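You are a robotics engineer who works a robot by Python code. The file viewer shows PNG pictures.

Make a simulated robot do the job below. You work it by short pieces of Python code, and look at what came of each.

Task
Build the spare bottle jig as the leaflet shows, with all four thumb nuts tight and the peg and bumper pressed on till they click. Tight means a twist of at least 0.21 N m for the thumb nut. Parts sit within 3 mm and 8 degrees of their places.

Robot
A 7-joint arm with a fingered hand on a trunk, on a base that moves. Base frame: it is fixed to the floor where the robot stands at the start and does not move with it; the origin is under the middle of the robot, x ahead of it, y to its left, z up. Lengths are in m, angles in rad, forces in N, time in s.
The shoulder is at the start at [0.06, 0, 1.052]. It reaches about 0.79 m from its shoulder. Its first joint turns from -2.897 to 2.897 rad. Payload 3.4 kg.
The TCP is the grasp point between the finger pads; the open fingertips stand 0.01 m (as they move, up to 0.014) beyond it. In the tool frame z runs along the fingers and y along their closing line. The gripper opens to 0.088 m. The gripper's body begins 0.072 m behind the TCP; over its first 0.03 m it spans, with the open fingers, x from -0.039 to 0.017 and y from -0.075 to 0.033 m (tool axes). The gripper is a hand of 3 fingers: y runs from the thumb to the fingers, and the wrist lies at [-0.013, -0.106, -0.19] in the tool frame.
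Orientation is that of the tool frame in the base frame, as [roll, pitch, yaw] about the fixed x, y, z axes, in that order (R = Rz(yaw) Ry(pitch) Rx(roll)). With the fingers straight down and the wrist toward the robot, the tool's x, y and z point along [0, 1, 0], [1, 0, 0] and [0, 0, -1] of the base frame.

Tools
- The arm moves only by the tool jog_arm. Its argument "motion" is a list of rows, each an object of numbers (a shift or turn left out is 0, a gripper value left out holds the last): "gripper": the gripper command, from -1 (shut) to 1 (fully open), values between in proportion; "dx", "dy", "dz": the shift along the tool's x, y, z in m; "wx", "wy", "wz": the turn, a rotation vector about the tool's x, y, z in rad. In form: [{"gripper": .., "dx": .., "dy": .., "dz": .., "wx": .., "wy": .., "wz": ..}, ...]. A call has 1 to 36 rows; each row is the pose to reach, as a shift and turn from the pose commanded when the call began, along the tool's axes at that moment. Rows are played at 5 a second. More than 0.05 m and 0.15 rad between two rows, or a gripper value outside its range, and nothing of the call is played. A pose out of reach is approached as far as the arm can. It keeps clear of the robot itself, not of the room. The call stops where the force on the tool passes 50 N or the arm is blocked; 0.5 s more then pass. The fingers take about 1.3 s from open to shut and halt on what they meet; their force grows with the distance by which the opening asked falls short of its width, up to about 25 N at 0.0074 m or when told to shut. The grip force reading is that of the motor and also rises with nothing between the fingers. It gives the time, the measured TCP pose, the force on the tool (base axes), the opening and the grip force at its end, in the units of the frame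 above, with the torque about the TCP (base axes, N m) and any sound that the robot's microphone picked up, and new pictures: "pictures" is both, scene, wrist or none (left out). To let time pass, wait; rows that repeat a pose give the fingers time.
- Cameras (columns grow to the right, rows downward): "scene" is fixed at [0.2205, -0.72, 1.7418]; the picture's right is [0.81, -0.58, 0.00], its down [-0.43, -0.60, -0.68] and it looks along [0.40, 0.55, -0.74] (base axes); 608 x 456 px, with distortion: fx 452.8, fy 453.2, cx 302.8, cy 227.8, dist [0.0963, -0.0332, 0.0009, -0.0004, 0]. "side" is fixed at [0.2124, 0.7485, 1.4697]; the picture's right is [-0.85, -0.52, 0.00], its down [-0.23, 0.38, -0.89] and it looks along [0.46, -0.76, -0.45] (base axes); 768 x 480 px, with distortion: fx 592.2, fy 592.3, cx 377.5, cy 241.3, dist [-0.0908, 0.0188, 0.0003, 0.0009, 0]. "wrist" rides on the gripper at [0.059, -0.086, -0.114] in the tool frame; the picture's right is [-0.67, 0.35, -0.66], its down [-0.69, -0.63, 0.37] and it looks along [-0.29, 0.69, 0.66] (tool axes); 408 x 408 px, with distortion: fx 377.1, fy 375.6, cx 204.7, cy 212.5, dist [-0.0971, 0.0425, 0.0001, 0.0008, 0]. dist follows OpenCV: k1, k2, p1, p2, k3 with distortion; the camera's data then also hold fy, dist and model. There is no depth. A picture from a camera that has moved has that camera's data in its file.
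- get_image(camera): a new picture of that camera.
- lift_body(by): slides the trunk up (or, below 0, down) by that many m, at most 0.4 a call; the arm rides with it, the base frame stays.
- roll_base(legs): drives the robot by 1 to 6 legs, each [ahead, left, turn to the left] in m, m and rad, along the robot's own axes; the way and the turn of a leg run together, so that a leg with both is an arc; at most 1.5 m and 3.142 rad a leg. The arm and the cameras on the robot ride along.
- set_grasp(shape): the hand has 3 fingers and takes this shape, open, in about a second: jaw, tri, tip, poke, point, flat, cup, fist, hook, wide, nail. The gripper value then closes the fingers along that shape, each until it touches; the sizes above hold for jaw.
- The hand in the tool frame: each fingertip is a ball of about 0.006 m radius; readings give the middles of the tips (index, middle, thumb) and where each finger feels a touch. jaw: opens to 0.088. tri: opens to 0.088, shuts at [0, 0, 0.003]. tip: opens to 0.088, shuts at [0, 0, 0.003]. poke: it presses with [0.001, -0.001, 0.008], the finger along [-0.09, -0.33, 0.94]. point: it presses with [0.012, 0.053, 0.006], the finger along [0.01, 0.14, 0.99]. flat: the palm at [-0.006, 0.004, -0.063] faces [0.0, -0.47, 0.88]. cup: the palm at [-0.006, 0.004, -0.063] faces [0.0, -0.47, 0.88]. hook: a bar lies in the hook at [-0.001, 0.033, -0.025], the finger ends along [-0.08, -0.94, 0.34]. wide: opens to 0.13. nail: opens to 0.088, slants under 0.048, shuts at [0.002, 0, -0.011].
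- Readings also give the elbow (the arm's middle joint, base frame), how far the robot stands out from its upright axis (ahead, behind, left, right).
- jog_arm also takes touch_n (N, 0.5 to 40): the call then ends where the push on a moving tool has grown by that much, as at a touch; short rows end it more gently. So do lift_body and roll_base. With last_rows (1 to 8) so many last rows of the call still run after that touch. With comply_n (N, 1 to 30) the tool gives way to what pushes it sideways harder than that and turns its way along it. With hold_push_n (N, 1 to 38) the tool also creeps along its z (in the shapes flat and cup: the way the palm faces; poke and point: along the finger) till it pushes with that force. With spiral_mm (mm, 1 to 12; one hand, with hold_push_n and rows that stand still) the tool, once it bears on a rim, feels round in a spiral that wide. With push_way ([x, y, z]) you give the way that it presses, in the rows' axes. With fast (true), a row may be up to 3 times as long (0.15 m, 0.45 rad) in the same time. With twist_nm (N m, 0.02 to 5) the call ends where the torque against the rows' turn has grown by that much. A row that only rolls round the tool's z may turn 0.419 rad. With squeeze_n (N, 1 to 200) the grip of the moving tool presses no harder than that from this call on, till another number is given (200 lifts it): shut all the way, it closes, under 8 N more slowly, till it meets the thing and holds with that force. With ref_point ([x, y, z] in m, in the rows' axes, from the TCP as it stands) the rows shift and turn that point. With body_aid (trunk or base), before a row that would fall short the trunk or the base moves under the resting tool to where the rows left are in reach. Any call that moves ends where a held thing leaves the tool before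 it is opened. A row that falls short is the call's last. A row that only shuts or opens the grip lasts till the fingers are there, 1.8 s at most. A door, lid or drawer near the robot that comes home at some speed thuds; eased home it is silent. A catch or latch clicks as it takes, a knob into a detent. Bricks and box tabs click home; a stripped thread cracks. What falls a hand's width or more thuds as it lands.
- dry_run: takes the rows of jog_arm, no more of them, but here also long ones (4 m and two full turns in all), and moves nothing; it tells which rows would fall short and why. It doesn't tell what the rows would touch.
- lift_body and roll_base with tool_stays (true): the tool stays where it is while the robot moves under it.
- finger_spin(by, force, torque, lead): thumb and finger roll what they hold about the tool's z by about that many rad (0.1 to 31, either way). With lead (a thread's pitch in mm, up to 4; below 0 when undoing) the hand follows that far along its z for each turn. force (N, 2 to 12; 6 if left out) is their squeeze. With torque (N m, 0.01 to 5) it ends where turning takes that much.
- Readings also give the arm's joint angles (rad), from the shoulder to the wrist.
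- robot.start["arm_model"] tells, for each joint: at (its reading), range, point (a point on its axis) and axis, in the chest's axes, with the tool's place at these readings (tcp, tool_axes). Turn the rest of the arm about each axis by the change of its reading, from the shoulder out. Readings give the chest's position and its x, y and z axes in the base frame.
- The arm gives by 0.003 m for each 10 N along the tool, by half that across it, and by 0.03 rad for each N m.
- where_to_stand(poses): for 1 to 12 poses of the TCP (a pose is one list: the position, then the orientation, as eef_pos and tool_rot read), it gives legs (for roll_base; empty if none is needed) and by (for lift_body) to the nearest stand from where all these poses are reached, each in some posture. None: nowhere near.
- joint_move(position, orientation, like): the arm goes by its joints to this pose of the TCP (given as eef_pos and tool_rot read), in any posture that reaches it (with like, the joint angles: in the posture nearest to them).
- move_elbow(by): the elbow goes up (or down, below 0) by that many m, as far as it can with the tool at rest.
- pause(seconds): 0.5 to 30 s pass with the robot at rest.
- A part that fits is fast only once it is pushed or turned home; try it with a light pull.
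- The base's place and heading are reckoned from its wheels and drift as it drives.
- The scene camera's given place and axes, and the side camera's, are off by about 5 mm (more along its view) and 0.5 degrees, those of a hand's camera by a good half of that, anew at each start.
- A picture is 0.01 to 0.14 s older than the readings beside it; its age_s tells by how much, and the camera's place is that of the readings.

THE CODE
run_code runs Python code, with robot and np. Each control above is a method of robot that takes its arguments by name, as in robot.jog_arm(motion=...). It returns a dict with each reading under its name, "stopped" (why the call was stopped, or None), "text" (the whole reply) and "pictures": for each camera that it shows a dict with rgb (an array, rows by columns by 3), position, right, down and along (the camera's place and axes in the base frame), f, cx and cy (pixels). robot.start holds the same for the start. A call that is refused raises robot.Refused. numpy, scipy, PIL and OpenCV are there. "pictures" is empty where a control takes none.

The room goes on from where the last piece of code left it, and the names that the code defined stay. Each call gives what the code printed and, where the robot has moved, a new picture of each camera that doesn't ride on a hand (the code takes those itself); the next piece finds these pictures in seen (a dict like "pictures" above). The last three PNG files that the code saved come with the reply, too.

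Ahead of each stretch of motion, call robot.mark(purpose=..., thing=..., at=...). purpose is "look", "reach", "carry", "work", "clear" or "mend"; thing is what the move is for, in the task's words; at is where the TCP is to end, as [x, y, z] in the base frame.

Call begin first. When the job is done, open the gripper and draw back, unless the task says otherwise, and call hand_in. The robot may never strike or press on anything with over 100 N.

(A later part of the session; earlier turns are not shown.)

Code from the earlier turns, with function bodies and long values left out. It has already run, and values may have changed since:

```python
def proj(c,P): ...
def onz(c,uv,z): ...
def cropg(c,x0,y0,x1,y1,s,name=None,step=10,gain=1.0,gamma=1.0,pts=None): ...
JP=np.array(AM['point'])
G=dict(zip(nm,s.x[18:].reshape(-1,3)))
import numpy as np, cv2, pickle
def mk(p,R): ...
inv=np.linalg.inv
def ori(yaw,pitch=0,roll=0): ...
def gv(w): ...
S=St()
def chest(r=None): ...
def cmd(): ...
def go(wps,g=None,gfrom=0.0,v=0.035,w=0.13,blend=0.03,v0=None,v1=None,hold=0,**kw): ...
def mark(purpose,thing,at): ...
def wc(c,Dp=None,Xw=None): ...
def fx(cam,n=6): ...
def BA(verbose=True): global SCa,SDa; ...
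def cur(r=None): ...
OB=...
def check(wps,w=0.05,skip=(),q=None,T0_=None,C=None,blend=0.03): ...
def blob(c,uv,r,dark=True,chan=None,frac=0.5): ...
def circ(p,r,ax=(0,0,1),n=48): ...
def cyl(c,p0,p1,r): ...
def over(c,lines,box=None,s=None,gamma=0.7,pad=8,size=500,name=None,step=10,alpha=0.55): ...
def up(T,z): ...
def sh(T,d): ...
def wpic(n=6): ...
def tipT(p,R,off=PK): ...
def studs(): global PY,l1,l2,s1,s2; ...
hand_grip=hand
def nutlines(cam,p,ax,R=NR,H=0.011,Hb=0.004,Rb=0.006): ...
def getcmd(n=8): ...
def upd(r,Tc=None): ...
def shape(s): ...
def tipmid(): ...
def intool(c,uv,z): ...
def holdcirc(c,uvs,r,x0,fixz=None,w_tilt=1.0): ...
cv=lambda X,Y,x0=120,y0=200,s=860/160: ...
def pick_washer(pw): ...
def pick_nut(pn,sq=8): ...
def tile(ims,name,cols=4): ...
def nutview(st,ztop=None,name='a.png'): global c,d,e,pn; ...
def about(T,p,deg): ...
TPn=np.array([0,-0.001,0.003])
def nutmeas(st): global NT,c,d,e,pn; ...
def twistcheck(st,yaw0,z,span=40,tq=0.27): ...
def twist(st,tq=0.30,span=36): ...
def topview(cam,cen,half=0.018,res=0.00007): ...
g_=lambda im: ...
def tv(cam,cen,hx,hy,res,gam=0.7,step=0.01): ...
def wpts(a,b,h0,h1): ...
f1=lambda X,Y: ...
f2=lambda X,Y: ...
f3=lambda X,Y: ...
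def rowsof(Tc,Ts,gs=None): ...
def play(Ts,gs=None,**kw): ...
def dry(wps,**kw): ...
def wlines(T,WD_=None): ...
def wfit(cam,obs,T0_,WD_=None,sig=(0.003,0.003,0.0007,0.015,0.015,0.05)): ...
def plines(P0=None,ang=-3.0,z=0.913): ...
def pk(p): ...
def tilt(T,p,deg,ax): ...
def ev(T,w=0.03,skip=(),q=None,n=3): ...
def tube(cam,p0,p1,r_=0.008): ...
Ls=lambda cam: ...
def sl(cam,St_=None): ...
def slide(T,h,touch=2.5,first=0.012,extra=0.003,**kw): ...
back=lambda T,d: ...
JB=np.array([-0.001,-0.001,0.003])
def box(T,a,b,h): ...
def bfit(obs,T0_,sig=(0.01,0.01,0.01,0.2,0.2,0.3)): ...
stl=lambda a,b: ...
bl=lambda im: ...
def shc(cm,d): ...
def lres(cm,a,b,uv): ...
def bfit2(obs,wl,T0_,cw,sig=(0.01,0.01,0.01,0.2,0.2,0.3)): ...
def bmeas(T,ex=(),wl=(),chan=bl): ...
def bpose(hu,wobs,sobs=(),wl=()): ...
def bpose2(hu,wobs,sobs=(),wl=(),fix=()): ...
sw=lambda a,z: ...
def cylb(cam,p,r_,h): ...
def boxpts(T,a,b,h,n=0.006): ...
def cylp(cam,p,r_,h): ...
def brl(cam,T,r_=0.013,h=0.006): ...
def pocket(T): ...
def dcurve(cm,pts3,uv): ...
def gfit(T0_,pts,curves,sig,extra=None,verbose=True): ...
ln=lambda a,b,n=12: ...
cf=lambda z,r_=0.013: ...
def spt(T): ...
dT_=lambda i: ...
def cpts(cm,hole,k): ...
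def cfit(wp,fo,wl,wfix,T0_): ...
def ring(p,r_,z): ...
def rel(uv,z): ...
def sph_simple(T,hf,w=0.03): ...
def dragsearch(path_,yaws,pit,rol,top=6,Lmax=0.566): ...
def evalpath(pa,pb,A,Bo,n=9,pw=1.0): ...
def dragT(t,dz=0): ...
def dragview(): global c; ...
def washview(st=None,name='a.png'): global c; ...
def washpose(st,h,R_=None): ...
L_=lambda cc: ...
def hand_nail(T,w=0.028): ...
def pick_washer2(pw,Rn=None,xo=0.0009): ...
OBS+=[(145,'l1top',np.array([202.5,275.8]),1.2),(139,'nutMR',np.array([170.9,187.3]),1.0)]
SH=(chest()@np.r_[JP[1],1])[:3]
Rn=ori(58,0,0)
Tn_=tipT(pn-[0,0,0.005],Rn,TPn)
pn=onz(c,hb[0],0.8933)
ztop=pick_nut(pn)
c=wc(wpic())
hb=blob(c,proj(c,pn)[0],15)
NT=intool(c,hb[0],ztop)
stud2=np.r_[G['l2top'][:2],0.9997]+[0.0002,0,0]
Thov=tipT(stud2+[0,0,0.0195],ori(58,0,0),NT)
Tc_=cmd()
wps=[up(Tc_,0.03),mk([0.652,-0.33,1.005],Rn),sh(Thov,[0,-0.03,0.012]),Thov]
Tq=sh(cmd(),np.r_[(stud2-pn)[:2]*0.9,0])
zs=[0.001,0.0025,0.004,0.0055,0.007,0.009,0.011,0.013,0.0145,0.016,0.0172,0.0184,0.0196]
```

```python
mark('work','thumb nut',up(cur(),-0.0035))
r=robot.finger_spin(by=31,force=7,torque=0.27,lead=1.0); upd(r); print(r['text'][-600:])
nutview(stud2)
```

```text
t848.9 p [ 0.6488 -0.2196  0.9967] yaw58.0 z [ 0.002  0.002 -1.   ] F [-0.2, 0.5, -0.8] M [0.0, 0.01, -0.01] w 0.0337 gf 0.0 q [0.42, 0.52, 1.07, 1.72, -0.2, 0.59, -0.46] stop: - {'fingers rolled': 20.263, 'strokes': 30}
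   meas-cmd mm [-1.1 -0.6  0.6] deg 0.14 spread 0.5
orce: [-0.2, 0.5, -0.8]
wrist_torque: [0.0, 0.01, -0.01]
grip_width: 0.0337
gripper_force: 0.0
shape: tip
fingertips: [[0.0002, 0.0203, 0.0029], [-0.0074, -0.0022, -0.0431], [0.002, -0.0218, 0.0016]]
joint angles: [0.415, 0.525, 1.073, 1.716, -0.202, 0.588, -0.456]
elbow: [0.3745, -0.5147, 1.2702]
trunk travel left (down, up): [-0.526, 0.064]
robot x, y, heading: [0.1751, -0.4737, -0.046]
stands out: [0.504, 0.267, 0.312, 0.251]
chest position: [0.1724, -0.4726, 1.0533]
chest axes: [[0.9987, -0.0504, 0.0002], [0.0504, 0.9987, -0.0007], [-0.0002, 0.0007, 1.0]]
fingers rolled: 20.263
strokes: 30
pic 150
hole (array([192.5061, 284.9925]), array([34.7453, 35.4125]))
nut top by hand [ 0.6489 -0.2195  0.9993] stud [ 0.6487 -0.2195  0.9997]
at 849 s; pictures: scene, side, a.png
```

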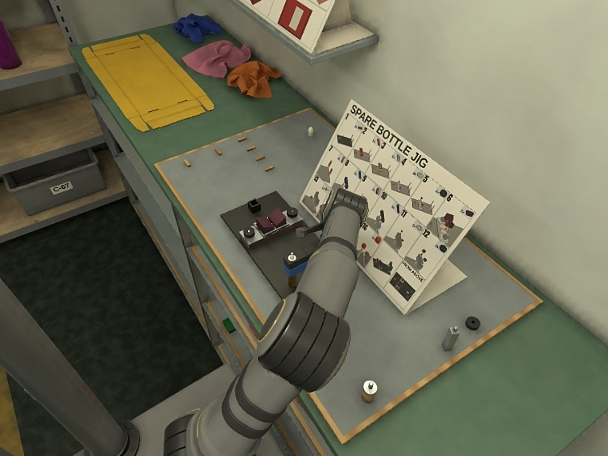

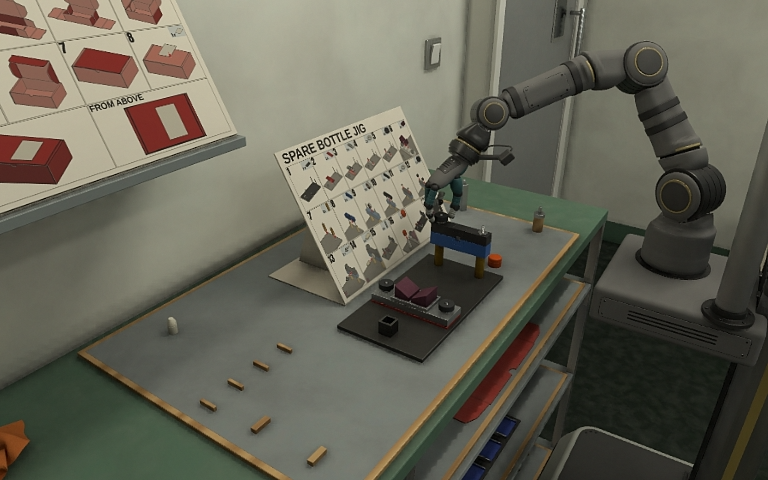

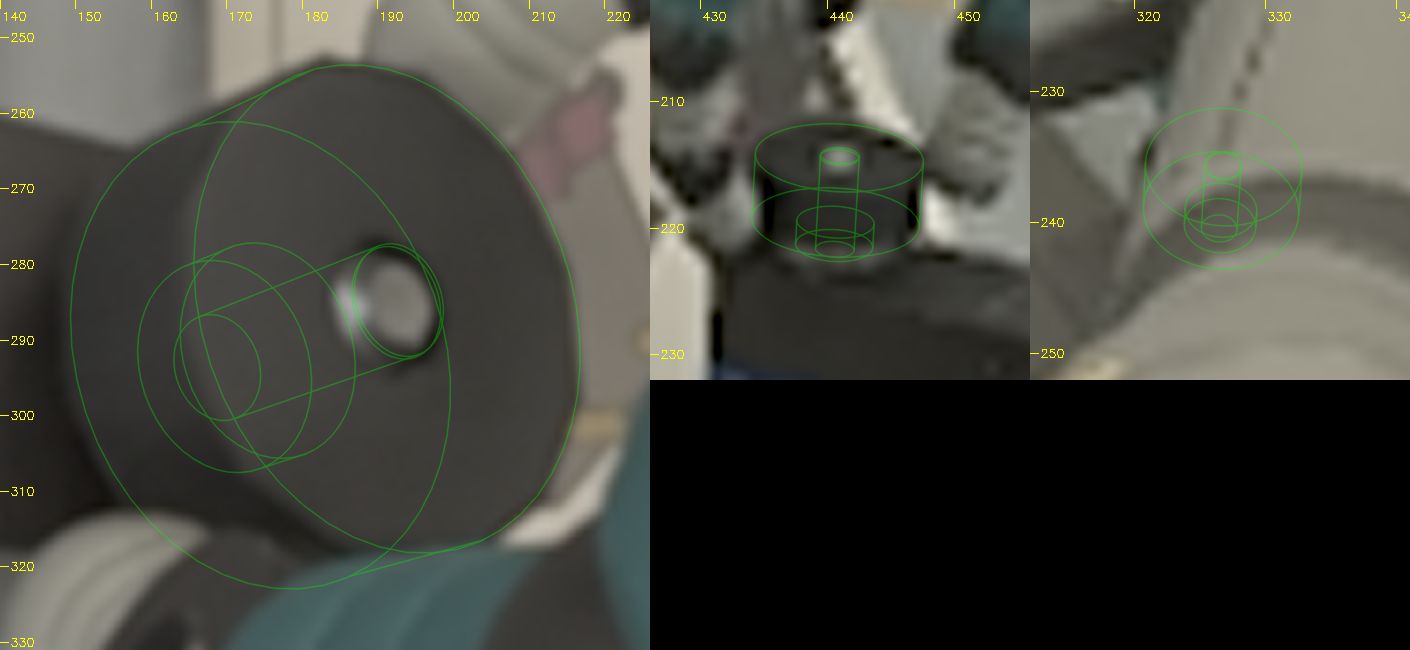

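```python
for l_ in S.log:
    if 300<l_['time_s']<420: print(l_['time_s'],l_['shape'],l_['eef_pos'],np.degrees(l_['tool_rot']).round(0),l_['wrist_force'],l_['wrist_torque'][2],l_['grip_width'],l_['gripper_force'],(l_['stopped'] or '')[:90], [x for x in l_['text'].split('\n') if 'roll' in x][:1])
r=robot.finger_spin(by=12,force=7,torque=0.27,lead=1.0); upd(r); print(r['stopped']); print(r['text'][-300:])
nutview(stud2)
```

```text
303.4 tip [0.5512, -0.0446, 0.9429] [180.   0.  18.] [-0.3, -0.4, -0.4] -0.02 0.0266 7.5  []
307.0 tip [0.5517, -0.0469, 0.9228] [180.   0.  18.] [-2.5, 1.2, -0.9] 0.03 0.0258 8.5 stopped in row 16: the force on the tool changed by as much as was asked; the commanded po []
366.3 tip [0.552, -0.0466, 0.9215] [180.   0.  18.] [-0.2, 0.6, 0.6] 0.03 0.0323 0.0  ['fingers rolled: 19.129']
401.0 tip [0.5509, -0.0477, 0.9173] [-180.   -0.  -31.] [-0.8, -0.6, 0.8] 0.01 0.0326 0.0 the twist at the wrist rose to the torque asked for ['fingers rolled: 4.171']
403.2 tip [0.5528, -0.0447, 0.9208] [-180.   -0.   10.] [-0.5, 0.8, 0.2] -0.02 0.0366 0.0  []
404.7 tip [0.5524, -0.0446, 0.9205] [-180.   -0.   10.] [-1.5, 0.9, -1.2] -0.05 0.0198 24.9  []
412.6 tip [0.5537, -0.0454, 0.9199] [-180.   -0.  -22.] [1.4, 0.6, -0.3] 0.22 0.0171 24.8 stopped in row 24: the torque grew by the amount asked; the commanded pose is now the meas []
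413.9 tip [0.553, -0.0528, 0.9171] [-180.   -0.  -28.] [0.9, -9.4, 0.2] 0.0 0.0184 24.9 stopped in row 5: the held thing left the tool; the commanded pose is now the measured one []
415.8 tip [0.551, -0.0458, 0.9253] [-180.   -0.  -28.] [0.7, -0.5, -0.1] 0.01 0.0447 0.0  []
417.9 tip [0.5512, -0.0446, 0.9506] [-180.    0.   15.] [-0.3, 0.1, -0.1] 0.02 0.0447 0.1  []
418.8 jaw [0.5513, -0.0447, 0.9506] [-180.   -0.   15.] [-0.6, 0.2, -0.2] 0.02 0.08 0.0  []
t930.0 p [ 0.6577 -0.2312  0.9959] yaw32.3 z [-0.009  0.012 -1.   ] F [0.6, -0.5, -0.9] M [-0.02, 0.05, 0.01] w 0.0494 gf 0.1 q [-0.11, 0.26, 0.44, 1.81, -0.09, 0.45, -0.03] stop: it turns too hard, or the strokes slip, at about 0.15 N m {'mean force': [1.44, -0.64, -0.2], 'fingers rolled': 6.004, 'strokes': 10}
   meas-cmd mm [1.  0.5 1. ] deg 0.22 spread 0.6
it turns too hard, or the strokes slip, at about 0.15 N m
 [0.1751, -0.4737, -0.046]
stands out: [0.518, 0.267, 0.292, 0.25]
chest position: [0.1732, -0.4722, 1.0532]
chest axes: [[0.9987, -0.0504, 0.0003], [0.0504, 0.9987, -0.0008], [-0.0003, 0.0008, 1.0]]
fingers rolled: 6.004
strokes: 10
stopped: it turns too hard, or the strokes slip, at about 0.15 N m
pic 151
hole (array([184.2395, 280.6086]), array([16.1329, 30.6449]))
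nut top by hand [ 0.6578 -0.2311  0.9985] stud [ 0.6487 -0.2195  0.9997]
at 930 s; pictures: scene, side, a.png
```

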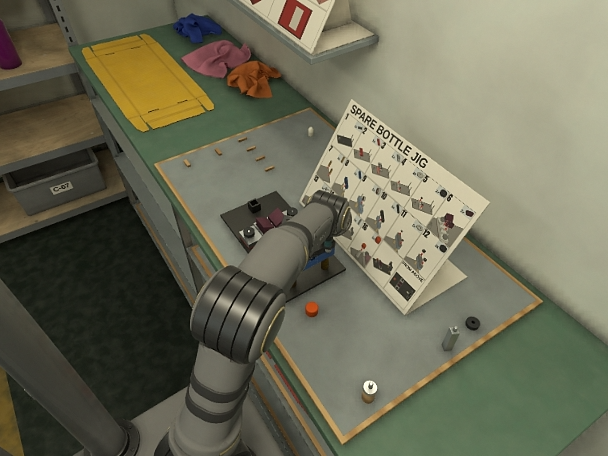

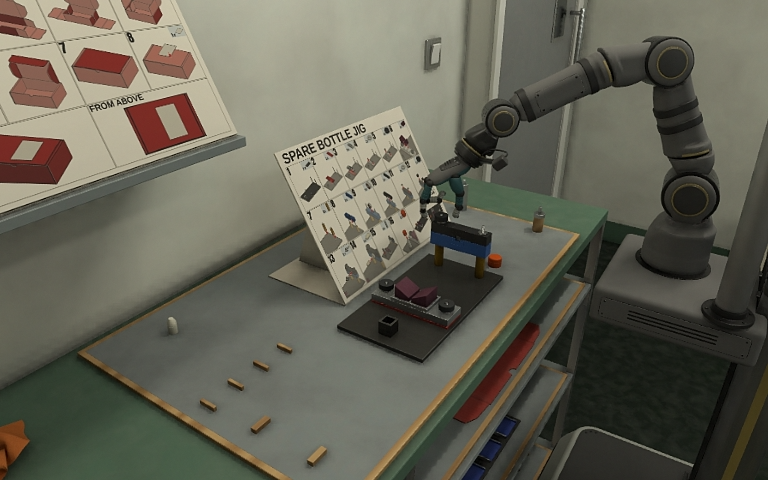

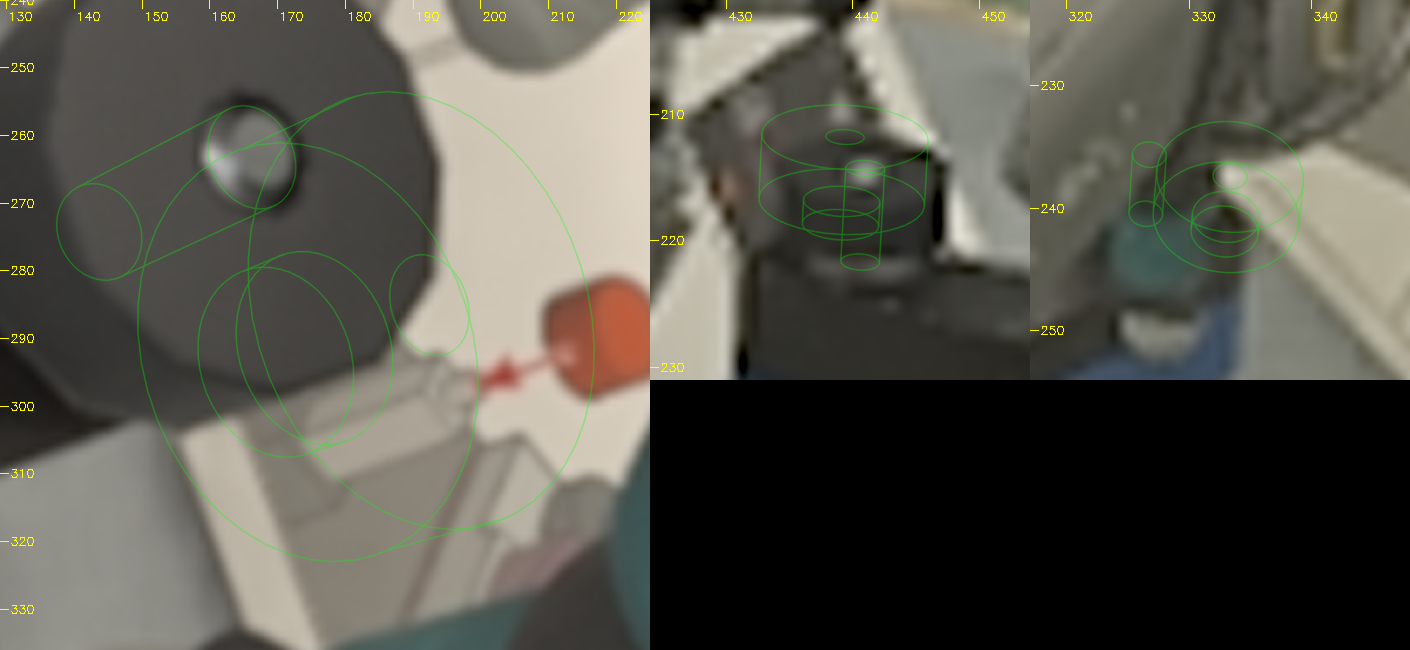

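```python
print(JB)
for l_ in S.log:
    if 417<l_['time_s']<445: print(l_['time_s'],l_['shape'],l_['eef_pos'],np.degrees(l_['tool_rot']).round(0),l_['wrist_force'],l_['wrist_torque'][2],l_['grip_width'],l_['gripper_force'],(l_['stopped'] or '')[:60],l_['fingertips'],l_.get('touch'))
print(S.r['fingertips'],G['s1top'],G['s2top'])
d=fx('side'); e=fx('scene')
cropg(d,320,190,520,370,5,'a.png',step=20,gamma=0.7,pts=proj(d,np.array([G[k] for k in('c_nl','c_fl','c_fr','c_nr','l1top','l2top','s1top','s2top','sock')])));
```

```text
[-0.001 -0.001  0.003]
417.9 tip [0.5512, -0.0446, 0.9506] [-180.    0.   15.] [-0.3, 0.1, -0.1] 0.02 0.0447 0.1  [[0.0001, 0.0275, 0.0027], [-0.0074, -0.0023, -0.0405], [0.0002, -0.0284, 0.0035]] None
418.8 jaw [0.5513, -0.0447, 0.9506] [-180.   -0.   15.] [-0.6, 0.2, -0.2] 0.02 0.08 0.0  [[0.0046, 0.0467, 0.003], [-0.0092, 0.043, 0.0032], [0.0001, -0.0501, 0.0011]] None
420.8 jaw [0.5508, -0.0443, 0.9222] [-180.    0.   15.] [0.2, 0.0, -0.7] 0.02 0.0402 0.1  [[0.0054, 0.0264, 0.003], [-0.0088, 0.0257, 0.0026], [0.0002, -0.0275, 0.0017]] None
422.8 jaw [0.5511, -0.0442, 0.9221] [180.  -0.  15.] [-0.3, -0.3, 0.2] 0.01 0.0166 24.6  [[0.0055, 0.015, 0.003], [-0.0104, 0.0133, 0.0029], [-0.0005, -0.0176, 0.0018]] [[0.0043, 0.0119, 0.0031], [-0.0071, 0.0117, 0.0037], [-0.0004, -0.0146, 0.0018]]
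427.5 jaw [0.5504, -0.045, 0.9221] [180.   0.  -6.] [-2.0, 1.0, 0.2] 0.29 0.0158 25.0 stopped in row 16: the torque grew by the amount asked; the  [[0.0071, 0.0124, 0.0036], [-0.0099, 0.0147, 0.003], [-0.0017, -0.0175, 0.0028]] [[0.0073, 0.0108, 0.0033], [-0.0075, 0.0103, 0.0033], [-0.0003, -0.0134, 0.0021]]
429.6 jaw [0.552, -0.0432, 0.9207] [180.   0.  -7.] [0.2, -0.2, 0.9] 0.03 0.0395 0.1  [[0.006, 0.0256, 0.0041], [-0.0086, 0.0263, 0.003], [0.0005, -0.0265, 0.002]] None
432.2 jaw [0.6759, -0.0492, 0.9204] [-180.   -0.   22.] [-0.4, -1.0, -0.4] 0.0 0.0395 0.0  [[0.006, 0.0256, 0.0041], [-0.0086, 0.0263, 0.003], [0.0005, -0.0265, 0.002]] None
433.7 jaw [0.6758, -0.0501, 0.9199] [-180.   -0.   22.] [-0.2, 0.3, 1.3] 0.02 0.0212 17.9  [[0.0053, 0.0162, 0.0025], [-0.0102, 0.015, 0.003], [-0.0006, -0.0168, 0.0021]] [[0.004, 0.0123, 0.003], [-0.0082, 0.0121, 0.0033], [0.0005, -0.013, 0.0016]]
439.5 jaw [0.6786, -0.051, 0.9191] [180.  -0.  -8.] [6.0, -1.9, -0.3] 0.22 0.019 24.9  [[0.0071, 0.0119, 0.0014], [-0.0073, 0.0166, 0.0024], [0.0005, -0.0145, 0.0021]] [[0.0047, 0.0104, 0.0018], [-0.0072, 0.0139, 0.0032], [0.0004, -0.0115, 0.0015]]
441.9 jaw [0.6773, -0.0512, 0.9207] [180.  -0.  -7.] [-0.6, 0.8, -0.9] -0.01 0.0462 0.1  [[0.0041, 0.0295, 0.0032], [-0.0092, 0.0287, 0.0028], [0.0005, -0.0302, 0.002]] None
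[[0.0001, 0.0299, 0.0033], [-0.0073, -0.0037, -0.0398], [0.0002, -0.0306, 0.0013]] [ 0.5498 -0.0447  0.9234] [ 0.6739 -0.0504  0.9231]
at 930 s; pictures: a.png
```

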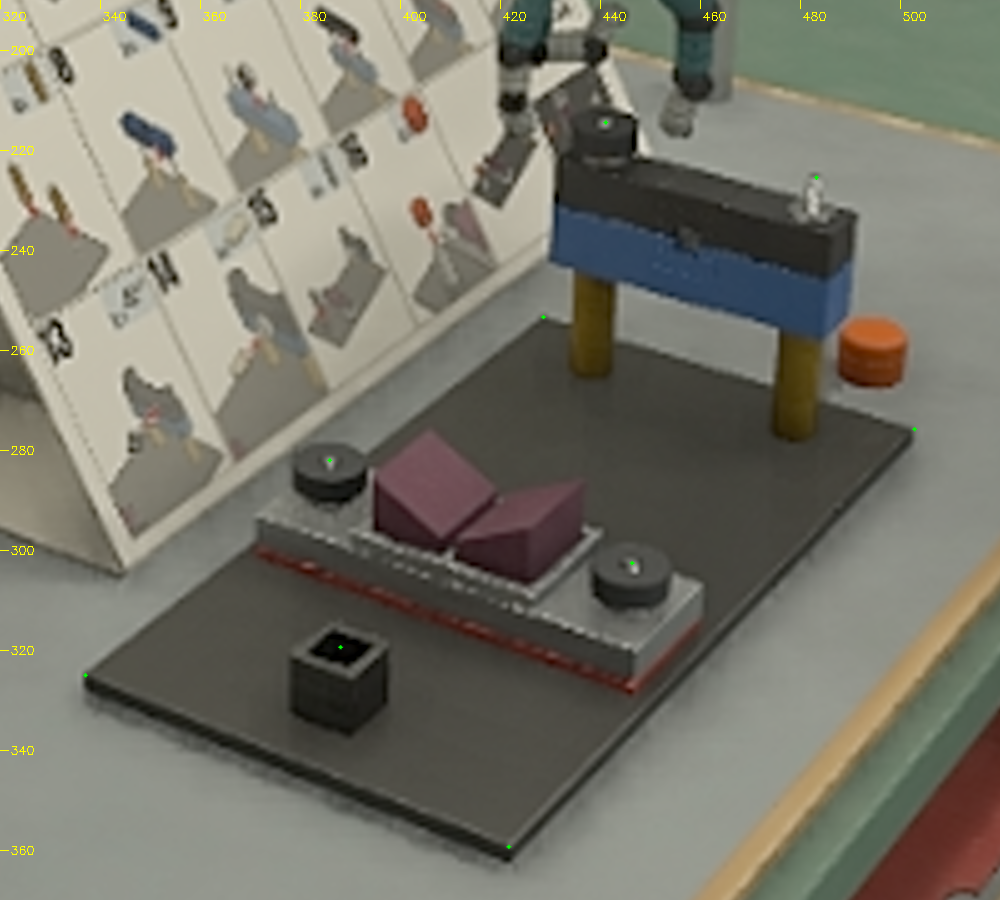

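```python
stud2=np.array([0.6487,-0.2196,0.9997])
Rn=ori(64,0,0); Tj=tipT(np.r_[stud2[:2],0.9932],Rn,JB)
mark('reach','thumb nut',Tj)
Tc_=cmd(); r=go([up(Tc_,0.014),up(Tj,0.024)],v=0.012,v0=0.006,blend=0.012)
shape('jaw')
r=go([up(Tj,0.012),Tj],g=gv(0.042),v=0.005,v1=0.003,hold=1)
c=wc(wpic()); over(c,nutlines(c,np.r_[stud2[:2],0.9985],np.array([0,0,-1.]))+cyl(c,stud2,stud2-[0,0,0.004],0.003),size=700,pad=20,alpha=0.4,name='a.png'); print((inv(cur())@np.r_[stud2,1])[:3])
```

```text
t931.9 p [ 0.6476 -0.2179  1.0218] yaw63.8 z [ 0.003 -0.    -1.   ] F [-0.1, -0.2, 0.4] M [0.0, 0.04, 0.01] w 0.0494 gf 0.0 q [0.18, 0.38, 0.74, 1.64, 0.22, 0.71, -0.83] stop: - {}
   meas-cmd mm [-0.7  0.4  1.6] deg 0.31 spread 0.7
t932.8 p [ 0.6476 -0.2186  1.0211] yaw63.7 z [ 0.002 -0.001 -1.   ] F [0.1, 0.4, -0.8] M [0.0, 0.0, 0.01] w 0.079 gf 0.0 q [0.18, 0.38, 0.74, 1.64, 0.22, 0.71, -0.83] stop: - {}
   meas-cmd mm [-0.7 -0.4  0.9] deg 0.33 spread 3.2
t934.8 p [ 0.6486 -0.2182  0.9977] yaw63.7 z [ 0.002 -0.    -1.   ] F [-0.5, 0.4, -0.5] M [-0.01, 0.01, 0.0] w 0.0426 gf 0.0 q [0.18, 0.42, 0.74, 1.68, 0.21, 0.64, -0.84] stop: - {}
   meas-cmd mm [0.5 0.1 1.3] deg 0.33 spread 0.4
pic 152
[-0.0008 -0.0012 -0.002 ]
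at 935 s; pictures: scene, side, a.png
```

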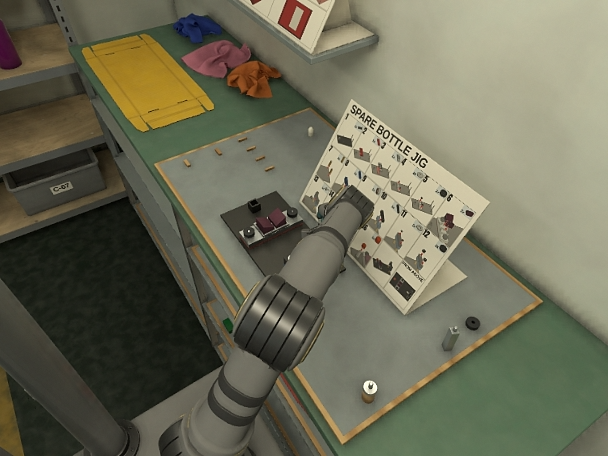

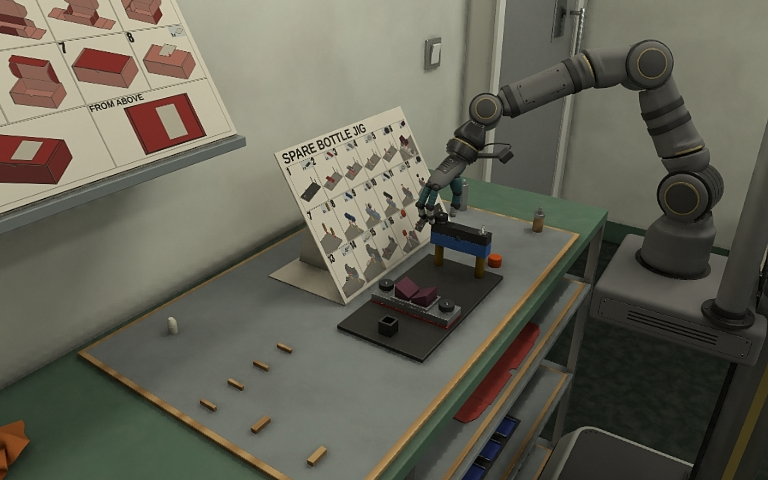

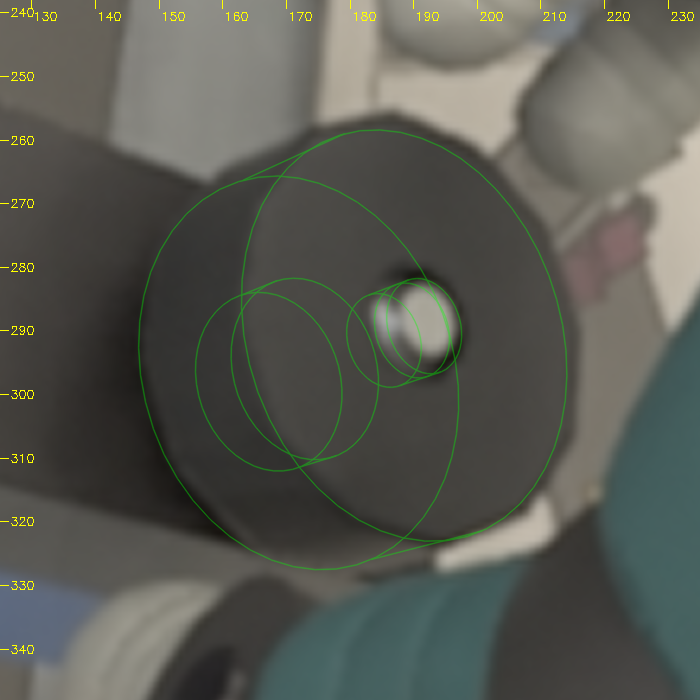

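```python
mark('work','thumb nut',cur())
Tq=sh(cmd(),[0.0002,0.0002,-0.0012])
r=play([Tq]*3,[gv(0.030),-1,-1],squeeze_n=25); print(r['fingertips'],r.get('touch'))
c0=wc(wpic())
r=twist(stud2,0.30,45)
c=wc(wpic())
tile([tv(cc,np.r_[stud2[:2],0.9988],0.017,0.017,0.00006,step=0.01) for cc in (c0,c)],'a.png')
```

```text
t936.5 p [ 0.6495 -0.218   0.9956] yaw63.6 z [ 0.001 -0.    -1.   ] F [0.3, -1.1, 0.4] M [0.02, -0.02, -0.01] w 0.0169 gf 18.6 q [0.17, 0.43, 0.73, 1.67, 0.2, 0.64, -0.84] stop: - {'mean force': [0.32, 0.45, 0.13], 'touch': [[0.0035, 0.0113, 0.0037], [-0.0076, 0.0105, 0.003], [-0.0001, -0.0143, 0.0029]]}
   meas-cmd mm [1.3 0.  0.4] deg 0.36 spread 0.4
[[0.004, 0.014, 0.0038], [-0.0087, 0.0131, 0.0027], [-0.0004, -0.019, 0.003]] [[0.0035, 0.0113, 0.0037], [-0.0076, 0.0105, 0.003], [-0.0001, -0.0143, 0.0029]]
pic 153
t945.0 p [ 0.6493 -0.2142  0.9963] yaw19.4 z [ 0.008  0.005 -1.   ] F [-2.8, 8.1, 0.2] M [0.02, -0.02, 0.29] w 0.015 gf 24.8 q [-0.44, 0.24, 0.2, 1.82, -0.41, 0.48, 0.55] stop: - {'touch': [[0.0016, 0.0105, 0.0033], [-0.0091, 0.012, 0.004], [-0.0025, -0.0136, 0.0021]]}
   meas-cmd mm [-0.1  4.2  0.9] deg 0.68 spread 0.5
turned deg 44.22238352054056 torque [0.02, -0.02, 0.29] [[0.0022, 0.0096, 0.0033], [-0.0083, 0.0153, 0.0036], [-0.0027, -0.0181, 0.002]]
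pic 154
at 945 s; pictures: scene, side, a.png
```

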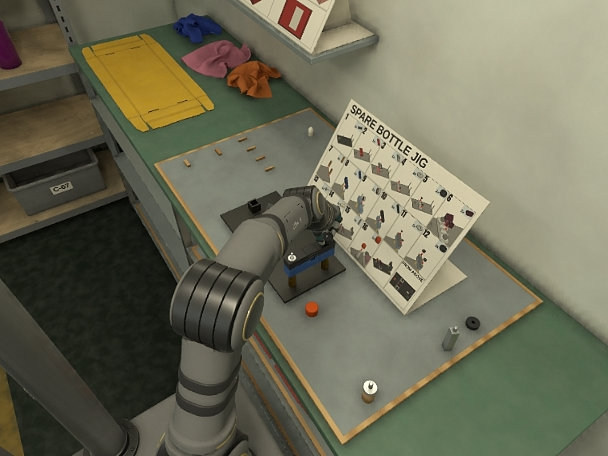

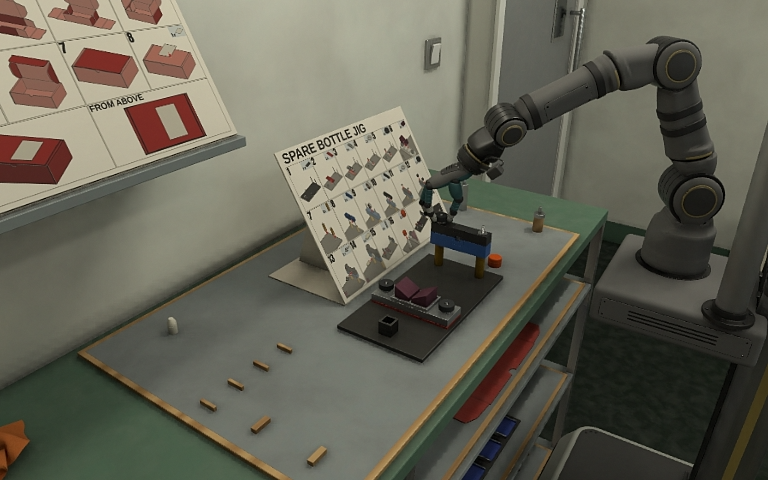

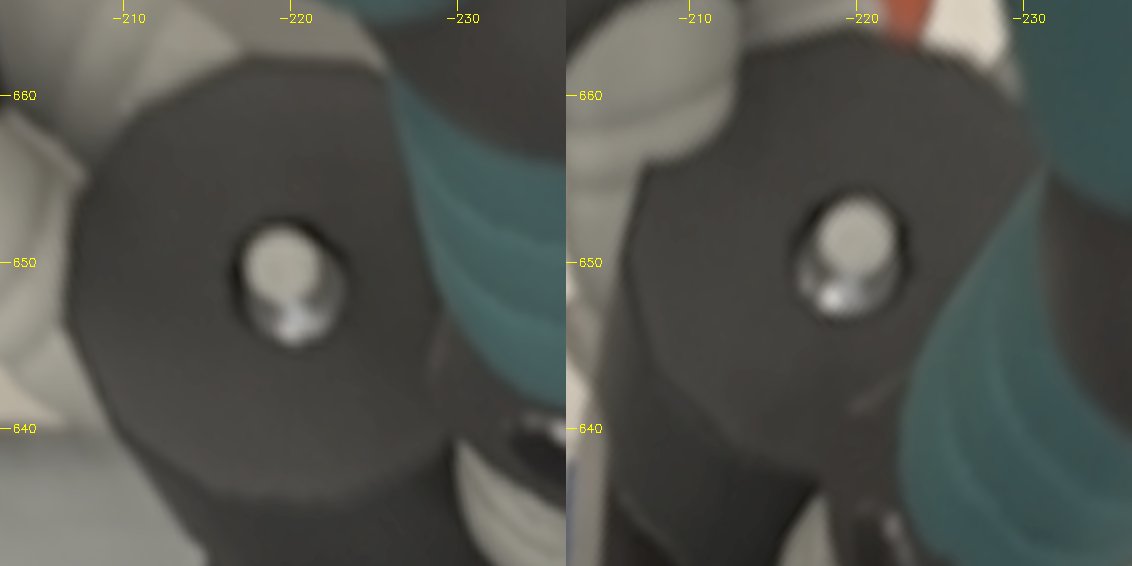

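```python
pn=onz(wc(126),blob(wc(126),(95.5,251.5),18)[0],0.8933); print(pn, onz(wc(124),blob(wc(124),(162.5,336.5),18)[0],0.8933))
Rn=ori(45,0,0); Tn_=tipT(pn-[0,0,0.005],Rn,TPn)
Tc_=sh(cmd(),[0,0.0015,0]); mark('clear','thumb nut',up(Tc_,0.03))
r=play([Tc_]*3,[gv(0.046)]*3,squeeze_n=10)
wps=[up(Tc_,0.028),mk([0.665,-0.32,1.025],ori(28,0,0)),mk([0.69,-0.44,1.02],ori(38,0,0)),mk([0.785,-0.508,0.995],Rn),up(Tn_,0.05)]
check(wps,0.046,skip=('nutMR','nutFR'),blend=0.04); print(ev(up(Tn_,0.05),0.088,skip=('nutMR',))); print(ev(Tn_,0.042,skip=('nutMR','nutFR')))
mark('reach','thumb nut',Tn_)
r=go(wps,v=0.035,v0=0.008,v1=0.01,blend=0.04)
shape('tip')
r=go([up(Tn_,0.0165)],g=gv(0.042),v=0.008,v1=0.004,hold=1)
c=wc(wpic()); hb=blob(c,proj(c,pn)[0],15); print(hb); pn=onz(c,hb[0],0.8933); print(pn)
over(c,nutlines(c,pn,np.array([0,0,-1.])),size=700,pad=20,alpha=0.4,name='a.png');
```

```text
[ 0.8113 -0.5176  0.8933] [ 0.81   -0.5173  0.8933]
t946.2 p [ 0.6509 -0.2169  0.995 ] yaw18.8 z [ 0.004  0.001 -1.   ] F [-0.3, 0.8, -0.4] M [0.01, 0.01, -0.01] w 0.0471 gf 0.1 q [-0.44, 0.24, 0.19, 1.81, -0.42, 0.49, 0.56] stop: - {'mean force': [-0.18, 1.96, 0.21]}
   meas-cmd mm [ 1.5 -0.1 -0.4] deg 0.28 spread 0.5
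rows 15 ikerr 0.0000 q [ 0.29  0.9   0.17  0.97  0.5   0.98 -1.25] [(0.027, 'leaf', 'finger', 9), (0.034, 'l2', 'thumb', 0), (0.042, 'housing', 'thumb', 0), (0.043, 'post', 'thumb', 12)]
e0.0000 L0.538 q[0.48, 0.96, 0.55, 0.97, 0.13, 0.94, -1.1] [(0.04, 'post', 'thumb'), (0.073, 'nutFR', 'thumb'), (0.078, 'leaf', 'knuckle')]
e0.0000 L0.533 q[0.52, 1.05, 0.63, 1.02, 0.04, 0.83, -1.11] [(0.029, 'table', 'finger'), (0.036, 'post', 'cam'), (0.061, 'foot', 'finger')]
t949.9 p [ 0.8125 -0.5174  0.9417] yaw45.0 z [-0.005  0.001 -1.   ] F [-0.2, 1.1, 0.6] M [0.03, 0.01, 0.0] w 0.0462 gf 0.0 q [0.29, 0.91, 0.18, 0.95, 0.49, 0.99, -1.24] stop: - {}
   meas-cmd mm [ 0.5 -0.6  0.4] deg 0.34 spread 0.5
t950.8 p [ 0.8124 -0.5174  0.9415] yaw45.0 z [-0.004  0.    -1.   ] F [0.0, 0.0, 0.6] M [0.0, -0.01, 0.01] w 0.0792 gf 0.1 q [0.29, 0.91, 0.18, 0.96, 0.49, 0.99, -1.24] stop: - {}
   meas-cmd mm [ 0.4 -0.5  0.2] deg 0.26 spread 0.8
t953.4 p [ 0.8126 -0.517   0.9085] yaw45.0 z [-0.005  0.001 -1.   ] F [-1.4, -0.5, -0.2] M [0.01, -0.02, -0.01] w 0.0404 gf 0.1 q [0.3, 0.95, 0.19, 0.99, 0.5, 0.92, -1.29] stop: - {}
   meas-cmd mm [ 0.6 -0.1  0.7] deg 0.29 spread 0.6
pic 155
(array([161.8325, 296.1798]), array([11.8848, 16.3423]))
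[ 0.8102 -0.5173  0.8933]
at 953 s; pictures: scene, side, a.png
```

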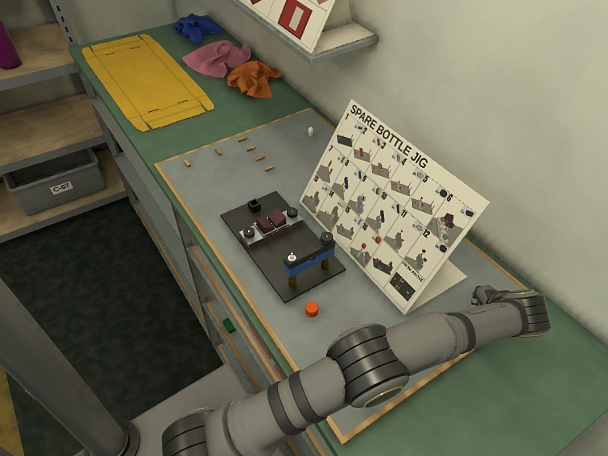

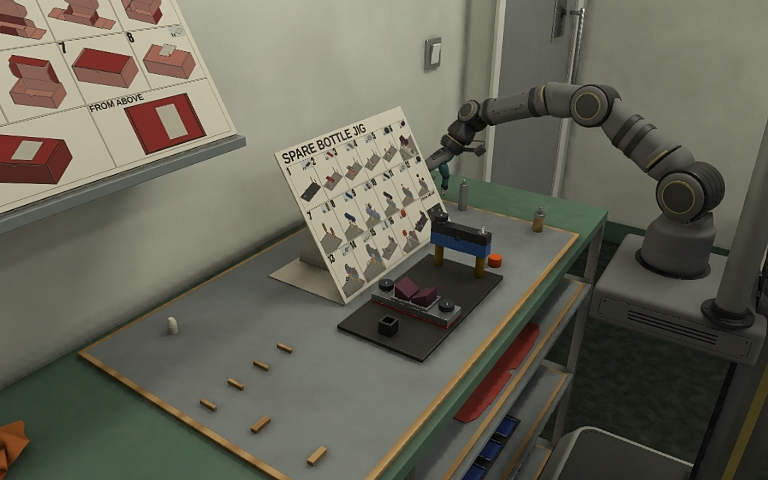

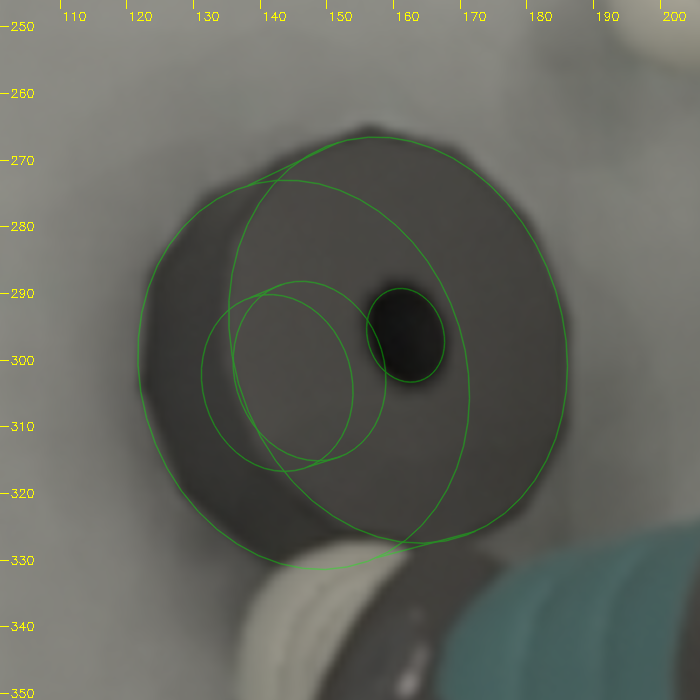

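```python
ztop=pick_nut(pn); print(ztop)
c=wc(wpic()); hb=blob(c,proj(c,pn)[0],15); NT=intool(c,hb[0],ztop); print(NT)
for k in('nutMR','nutFR'): OB.pop(k)
OB['nutL2']=np.concatenate([circ([0.6487,-0.2196,z_],0.013,n=16) for z_ in (0.9985,0.99)])
stud1=np.array([0.5586,-0.2148,0.9997])
Thov=tipT(stud1+[0,0,0.0195],ori(66,0,0),NT)
Tc_=cmd(); wps=[up(Tc_,0.03),mk([0.795,-0.512,0.985],ori(46,0,0)),mk([0.70,-0.475,1.008],ori(52,0,0)),sh(Thov,[0.012,-0.04,0.012]),Thov]
check(wps,0.026)
mark('carry','thumb nut',up(Thov,-0.016))
r=go(wps,v=0.027,v0=0.006,v1=0.004,blend=0.04)
nutmeas(stud1)
```

```text
t954.7 p [ 0.8106 -0.5177  0.8911] yaw44.9 z [-0.005  0.001 -1.   ] F [0.3, -0.3, -0.2] M [0.02, -0.01, 0.02] w 0.0412 gf 0.1 q [0.31, 0.97, 0.2, 1.02, 0.5, 0.88, -1.31] stop: - {}
   meas-cmd mm [ 0.3 -1.4  0.5] deg 0.29 spread 0.4
t956.5 p [ 0.8107 -0.5167  0.8918] yaw44.9 z [-0.004  0.001 -1.   ] F [-0.3, 0.8, 0.0] M [-0.01, 0.03, -0.02] w 0.0206 gf 8.2 q [0.31, 0.97, 0.2, 1.02, 0.5, 0.88, -1.31] stop: - {'mean force': [0.08, 0.16, 0.08], 'touch': [[-0.0004, 0.011, 0.0024], None, [-0.0014, -0.0141, 0.0027]]}
   meas-cmd mm [ 0.4 -0.6  1.1] deg 0.24 spread 0.4
[[-0.0007, 0.0158, 0.0035], [-0.0075, -0.0035, -0.0448], [-0.0011, -0.0184, 0.0018]]
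-0.0015288564060583765
pic 156
[-0.0007 -0.001  -0.0015]
rows 17 ikerr 0.0000 q [ 0.06  0.04  0.6   1.99  0.59  0.67 -1.04] [(0.036, 'post', 'thumb', 0), (0.039, 'l1', 'finger', 15), (0.039, 'leaf', 'finger', 4), (0.041, 'table', 'finger', 0)]
t961.9 p [ 0.5601 -0.2127  1.0181] yaw66.1 z [ 0.004  0.001 -1.   ] F [0.6, -0.2, -0.1] M [-0.01, -0.01, 0.02] w 0.0228 gf 7.9 q [0.06, 0.04, 0.6, 1.99, 0.59, 0.67, -1.05] stop: - {'touch': [[0.0015, 0.0126, 0.0028], None, [-0.0003, -0.0138, 0.002]]}
   meas-cmd mm [1.8 0.9 0.4] deg 0.25 spread 0.6
pic 157
(array([189.6978, 287.949 ]), array([11.8802, 18.1015])) [-0.     -0.0011 -0.0015] [ 0.5597 -0.2137  1.0196] [ 0.5586 -0.2148  0.9997]
at 962 s; pictures: scene, side, b.png
```

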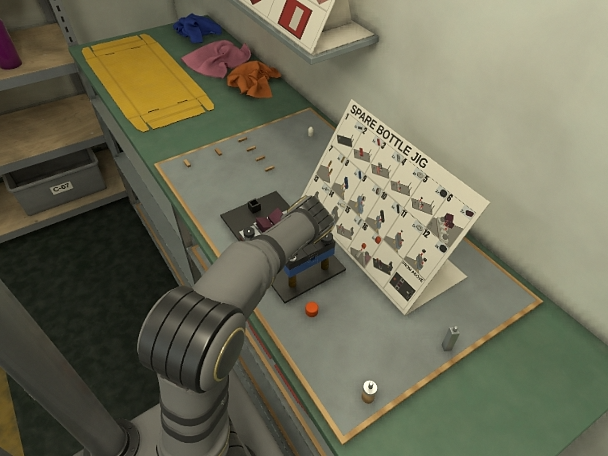

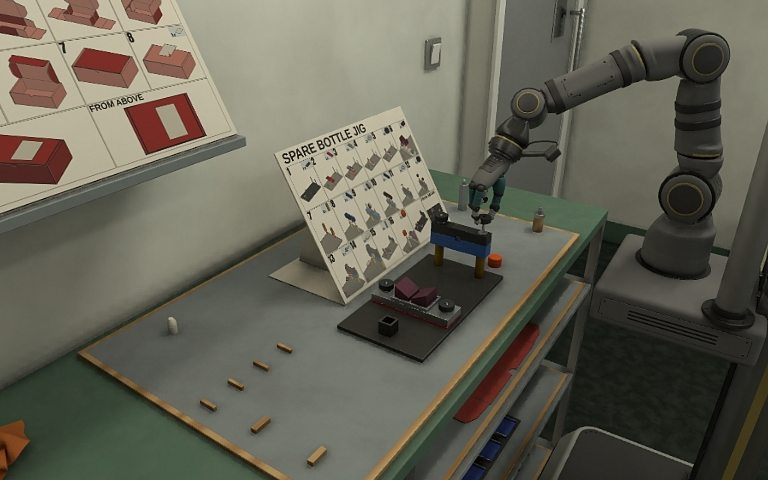

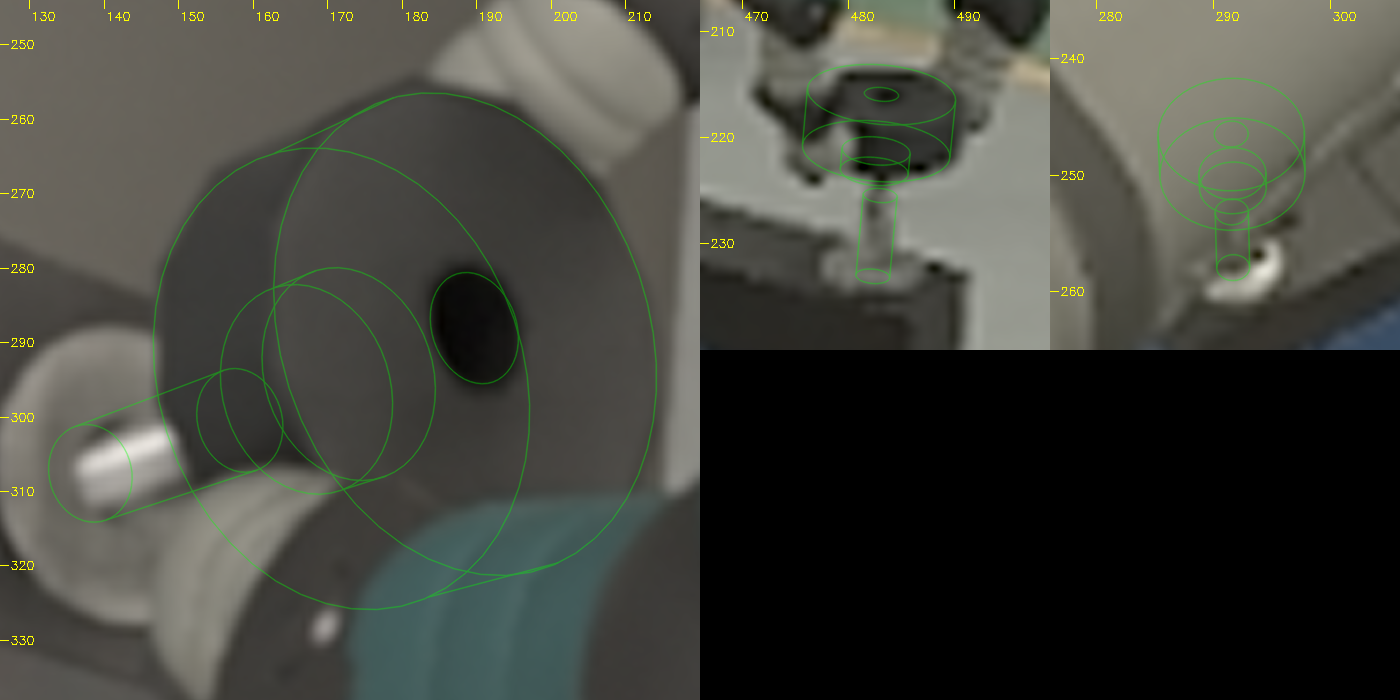

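```python
Tq=sh(cmd(),[0.0001,-0.0002,0])
zs=[0.0015,0.003,0.0045,0.006,0.0075,0.0095,0.0115,0.0135,0.015,0.0165,0.0177,0.0189,0.020]
r=play([up(Tq,-z_) for z_ in zs],touch_n=3)
nutview(stud1)
```

```text
t965.0 p [ 0.5596 -0.2147  1.0016] yaw66.1 z [ 0.004  0.002 -1.   ] F [0.6, -0.2, 2.1] M [-0.03, -0.01, -0.05] w 0.0229 gf 8.2 q [0.06, 0.07, 0.6, 2.02, 0.61, 0.62, -1.09] stop: stopped in row 13: the force on the tool changed by as much as was asked; the commanded po {'touch': [[0.0003, 0.0121, 0.003], None, [-0.0005, -0.0138, 0.0019]]}
   meas-cmd mm [ 0.8 -0.8  0.6] deg 0.16 spread 0.5
pic 158
hole (array([191.4467, 287.6803]), array([11.1819, 18.6487]))
nut top by hand [ 0.5592 -0.2157  1.0031] stud [ 0.5586 -0.2148  0.9997]
at 965 s; pictures: scene, side, a.png
```

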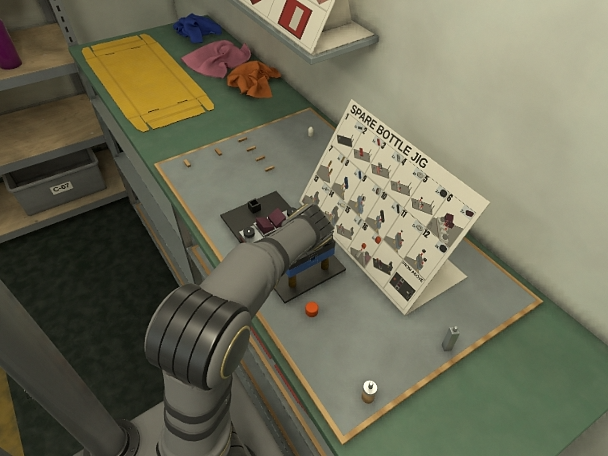

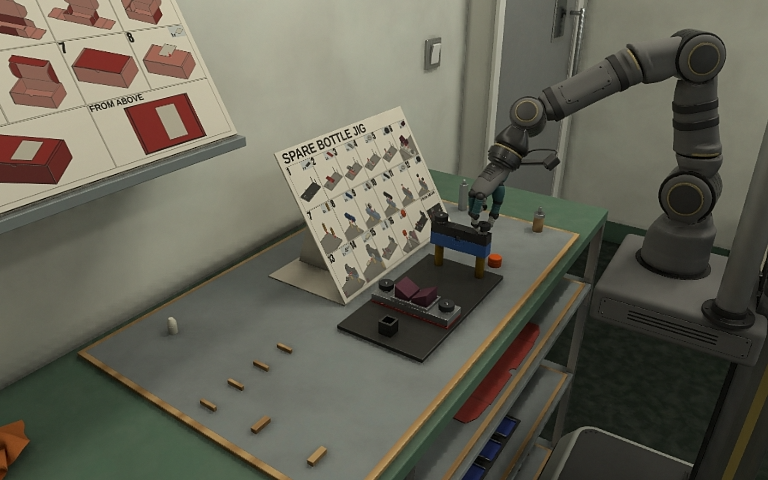

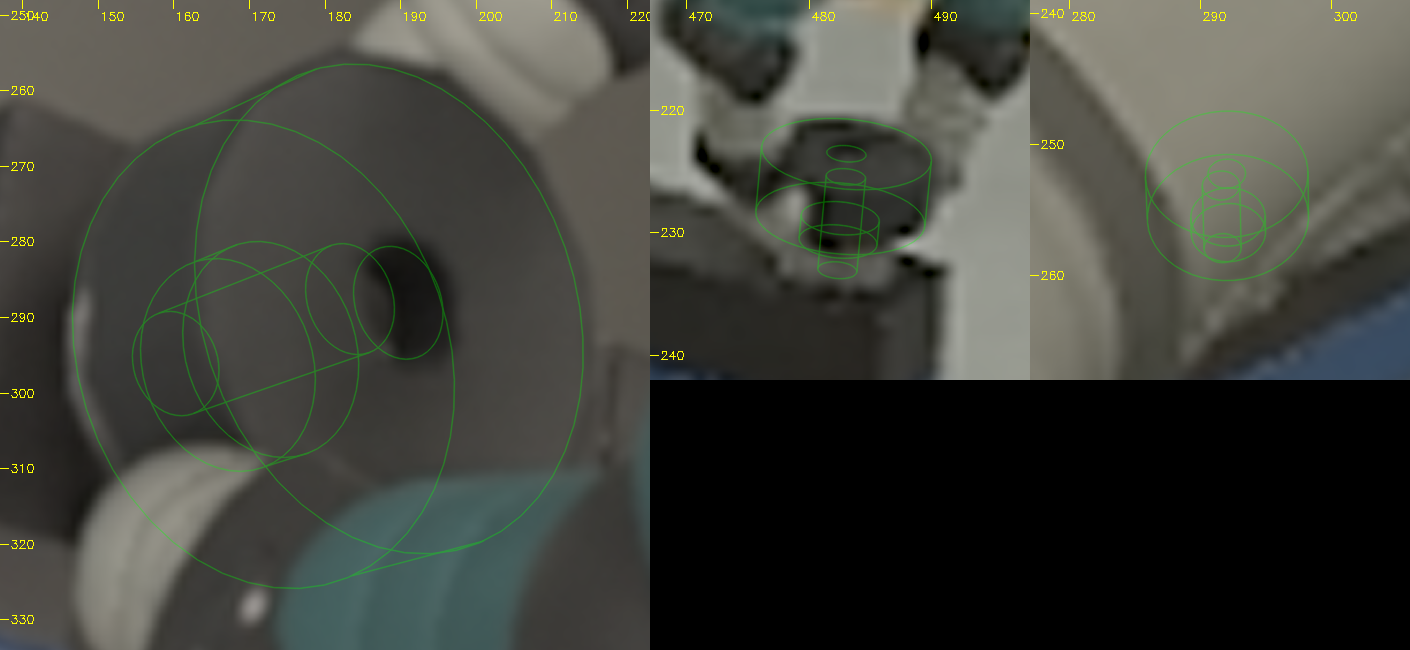

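```python
mark('work','thumb nut',up(cur(),-0.0035))
r=robot.finger_spin(by=31,force=8,torque=0.07,lead=1.0); upd(r); print(r['stopped']); print(r['text'][-120:])
if not r['stopped']:
    r=robot.finger_spin(by=10,force=8,torque=0.07,lead=1.0); upd(r); print(r['stopped']); print(r['text'][-120:])
nutview(stud1)
```

```text
t1024.3 p [ 0.5583 -0.2141  0.9989] yaw66.2 z [ 0.004  0.001 -1.   ] F [0.0, -0.6, 0.0] M [-0.02, 0.01, 0.01] w 0.0317 gf 0.0 q [0.06, 0.07, 0.6, 2.03, 0.62, 0.61, -1.1] stop: - {'fingers rolled': 19.565, 'strokes': 30}
   meas-cmd mm [-0.5  0.1  0.8] deg 0.15 spread 0.3
None
 axes: [[0.9987, -0.0504, 0.0005], [0.0504, 0.9987, -0.0008], [-0.0004, 0.0008, 1.0]]
fingers rolled: 19.565
strokes: 30
t1031.5 p [ 0.5581 -0.214   0.9988] yaw66.2 z [ 0.004  0.001 -1.   ] F [-0.8, -0.2, -0.1] M [0.01, -0.01, -0.01] w 0.032 gf 0.1 q [0.06, 0.07, 0.6, 2.03, 0.62, 0.61, -1.1] stop: the twist at the wrist rose to the torque asked for {'mean force': [-0.42, -0.21, -0.01], 'fingers rolled': 1.134, 'strokes': 2}
   meas-cmd mm [-0.1  0.8  0.6] deg 0.21 spread 0.4
the twist at the wrist rose to the torque asked for
], [-0.0004, 0.0008, 1.0]]
fingers rolled: 1.134
strokes: 2
stopped: the twist at the wrist rose to the torque asked for
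pic 159
hole (array([189.6467, 287.8996]), array([35.1701, 35.3221]))
nut top by hand [ 0.5577 -0.215   1.0003] stud [ 0.5586 -0.2148  0.9997]
at 1032 s; pictures: scene, side, a.png
```

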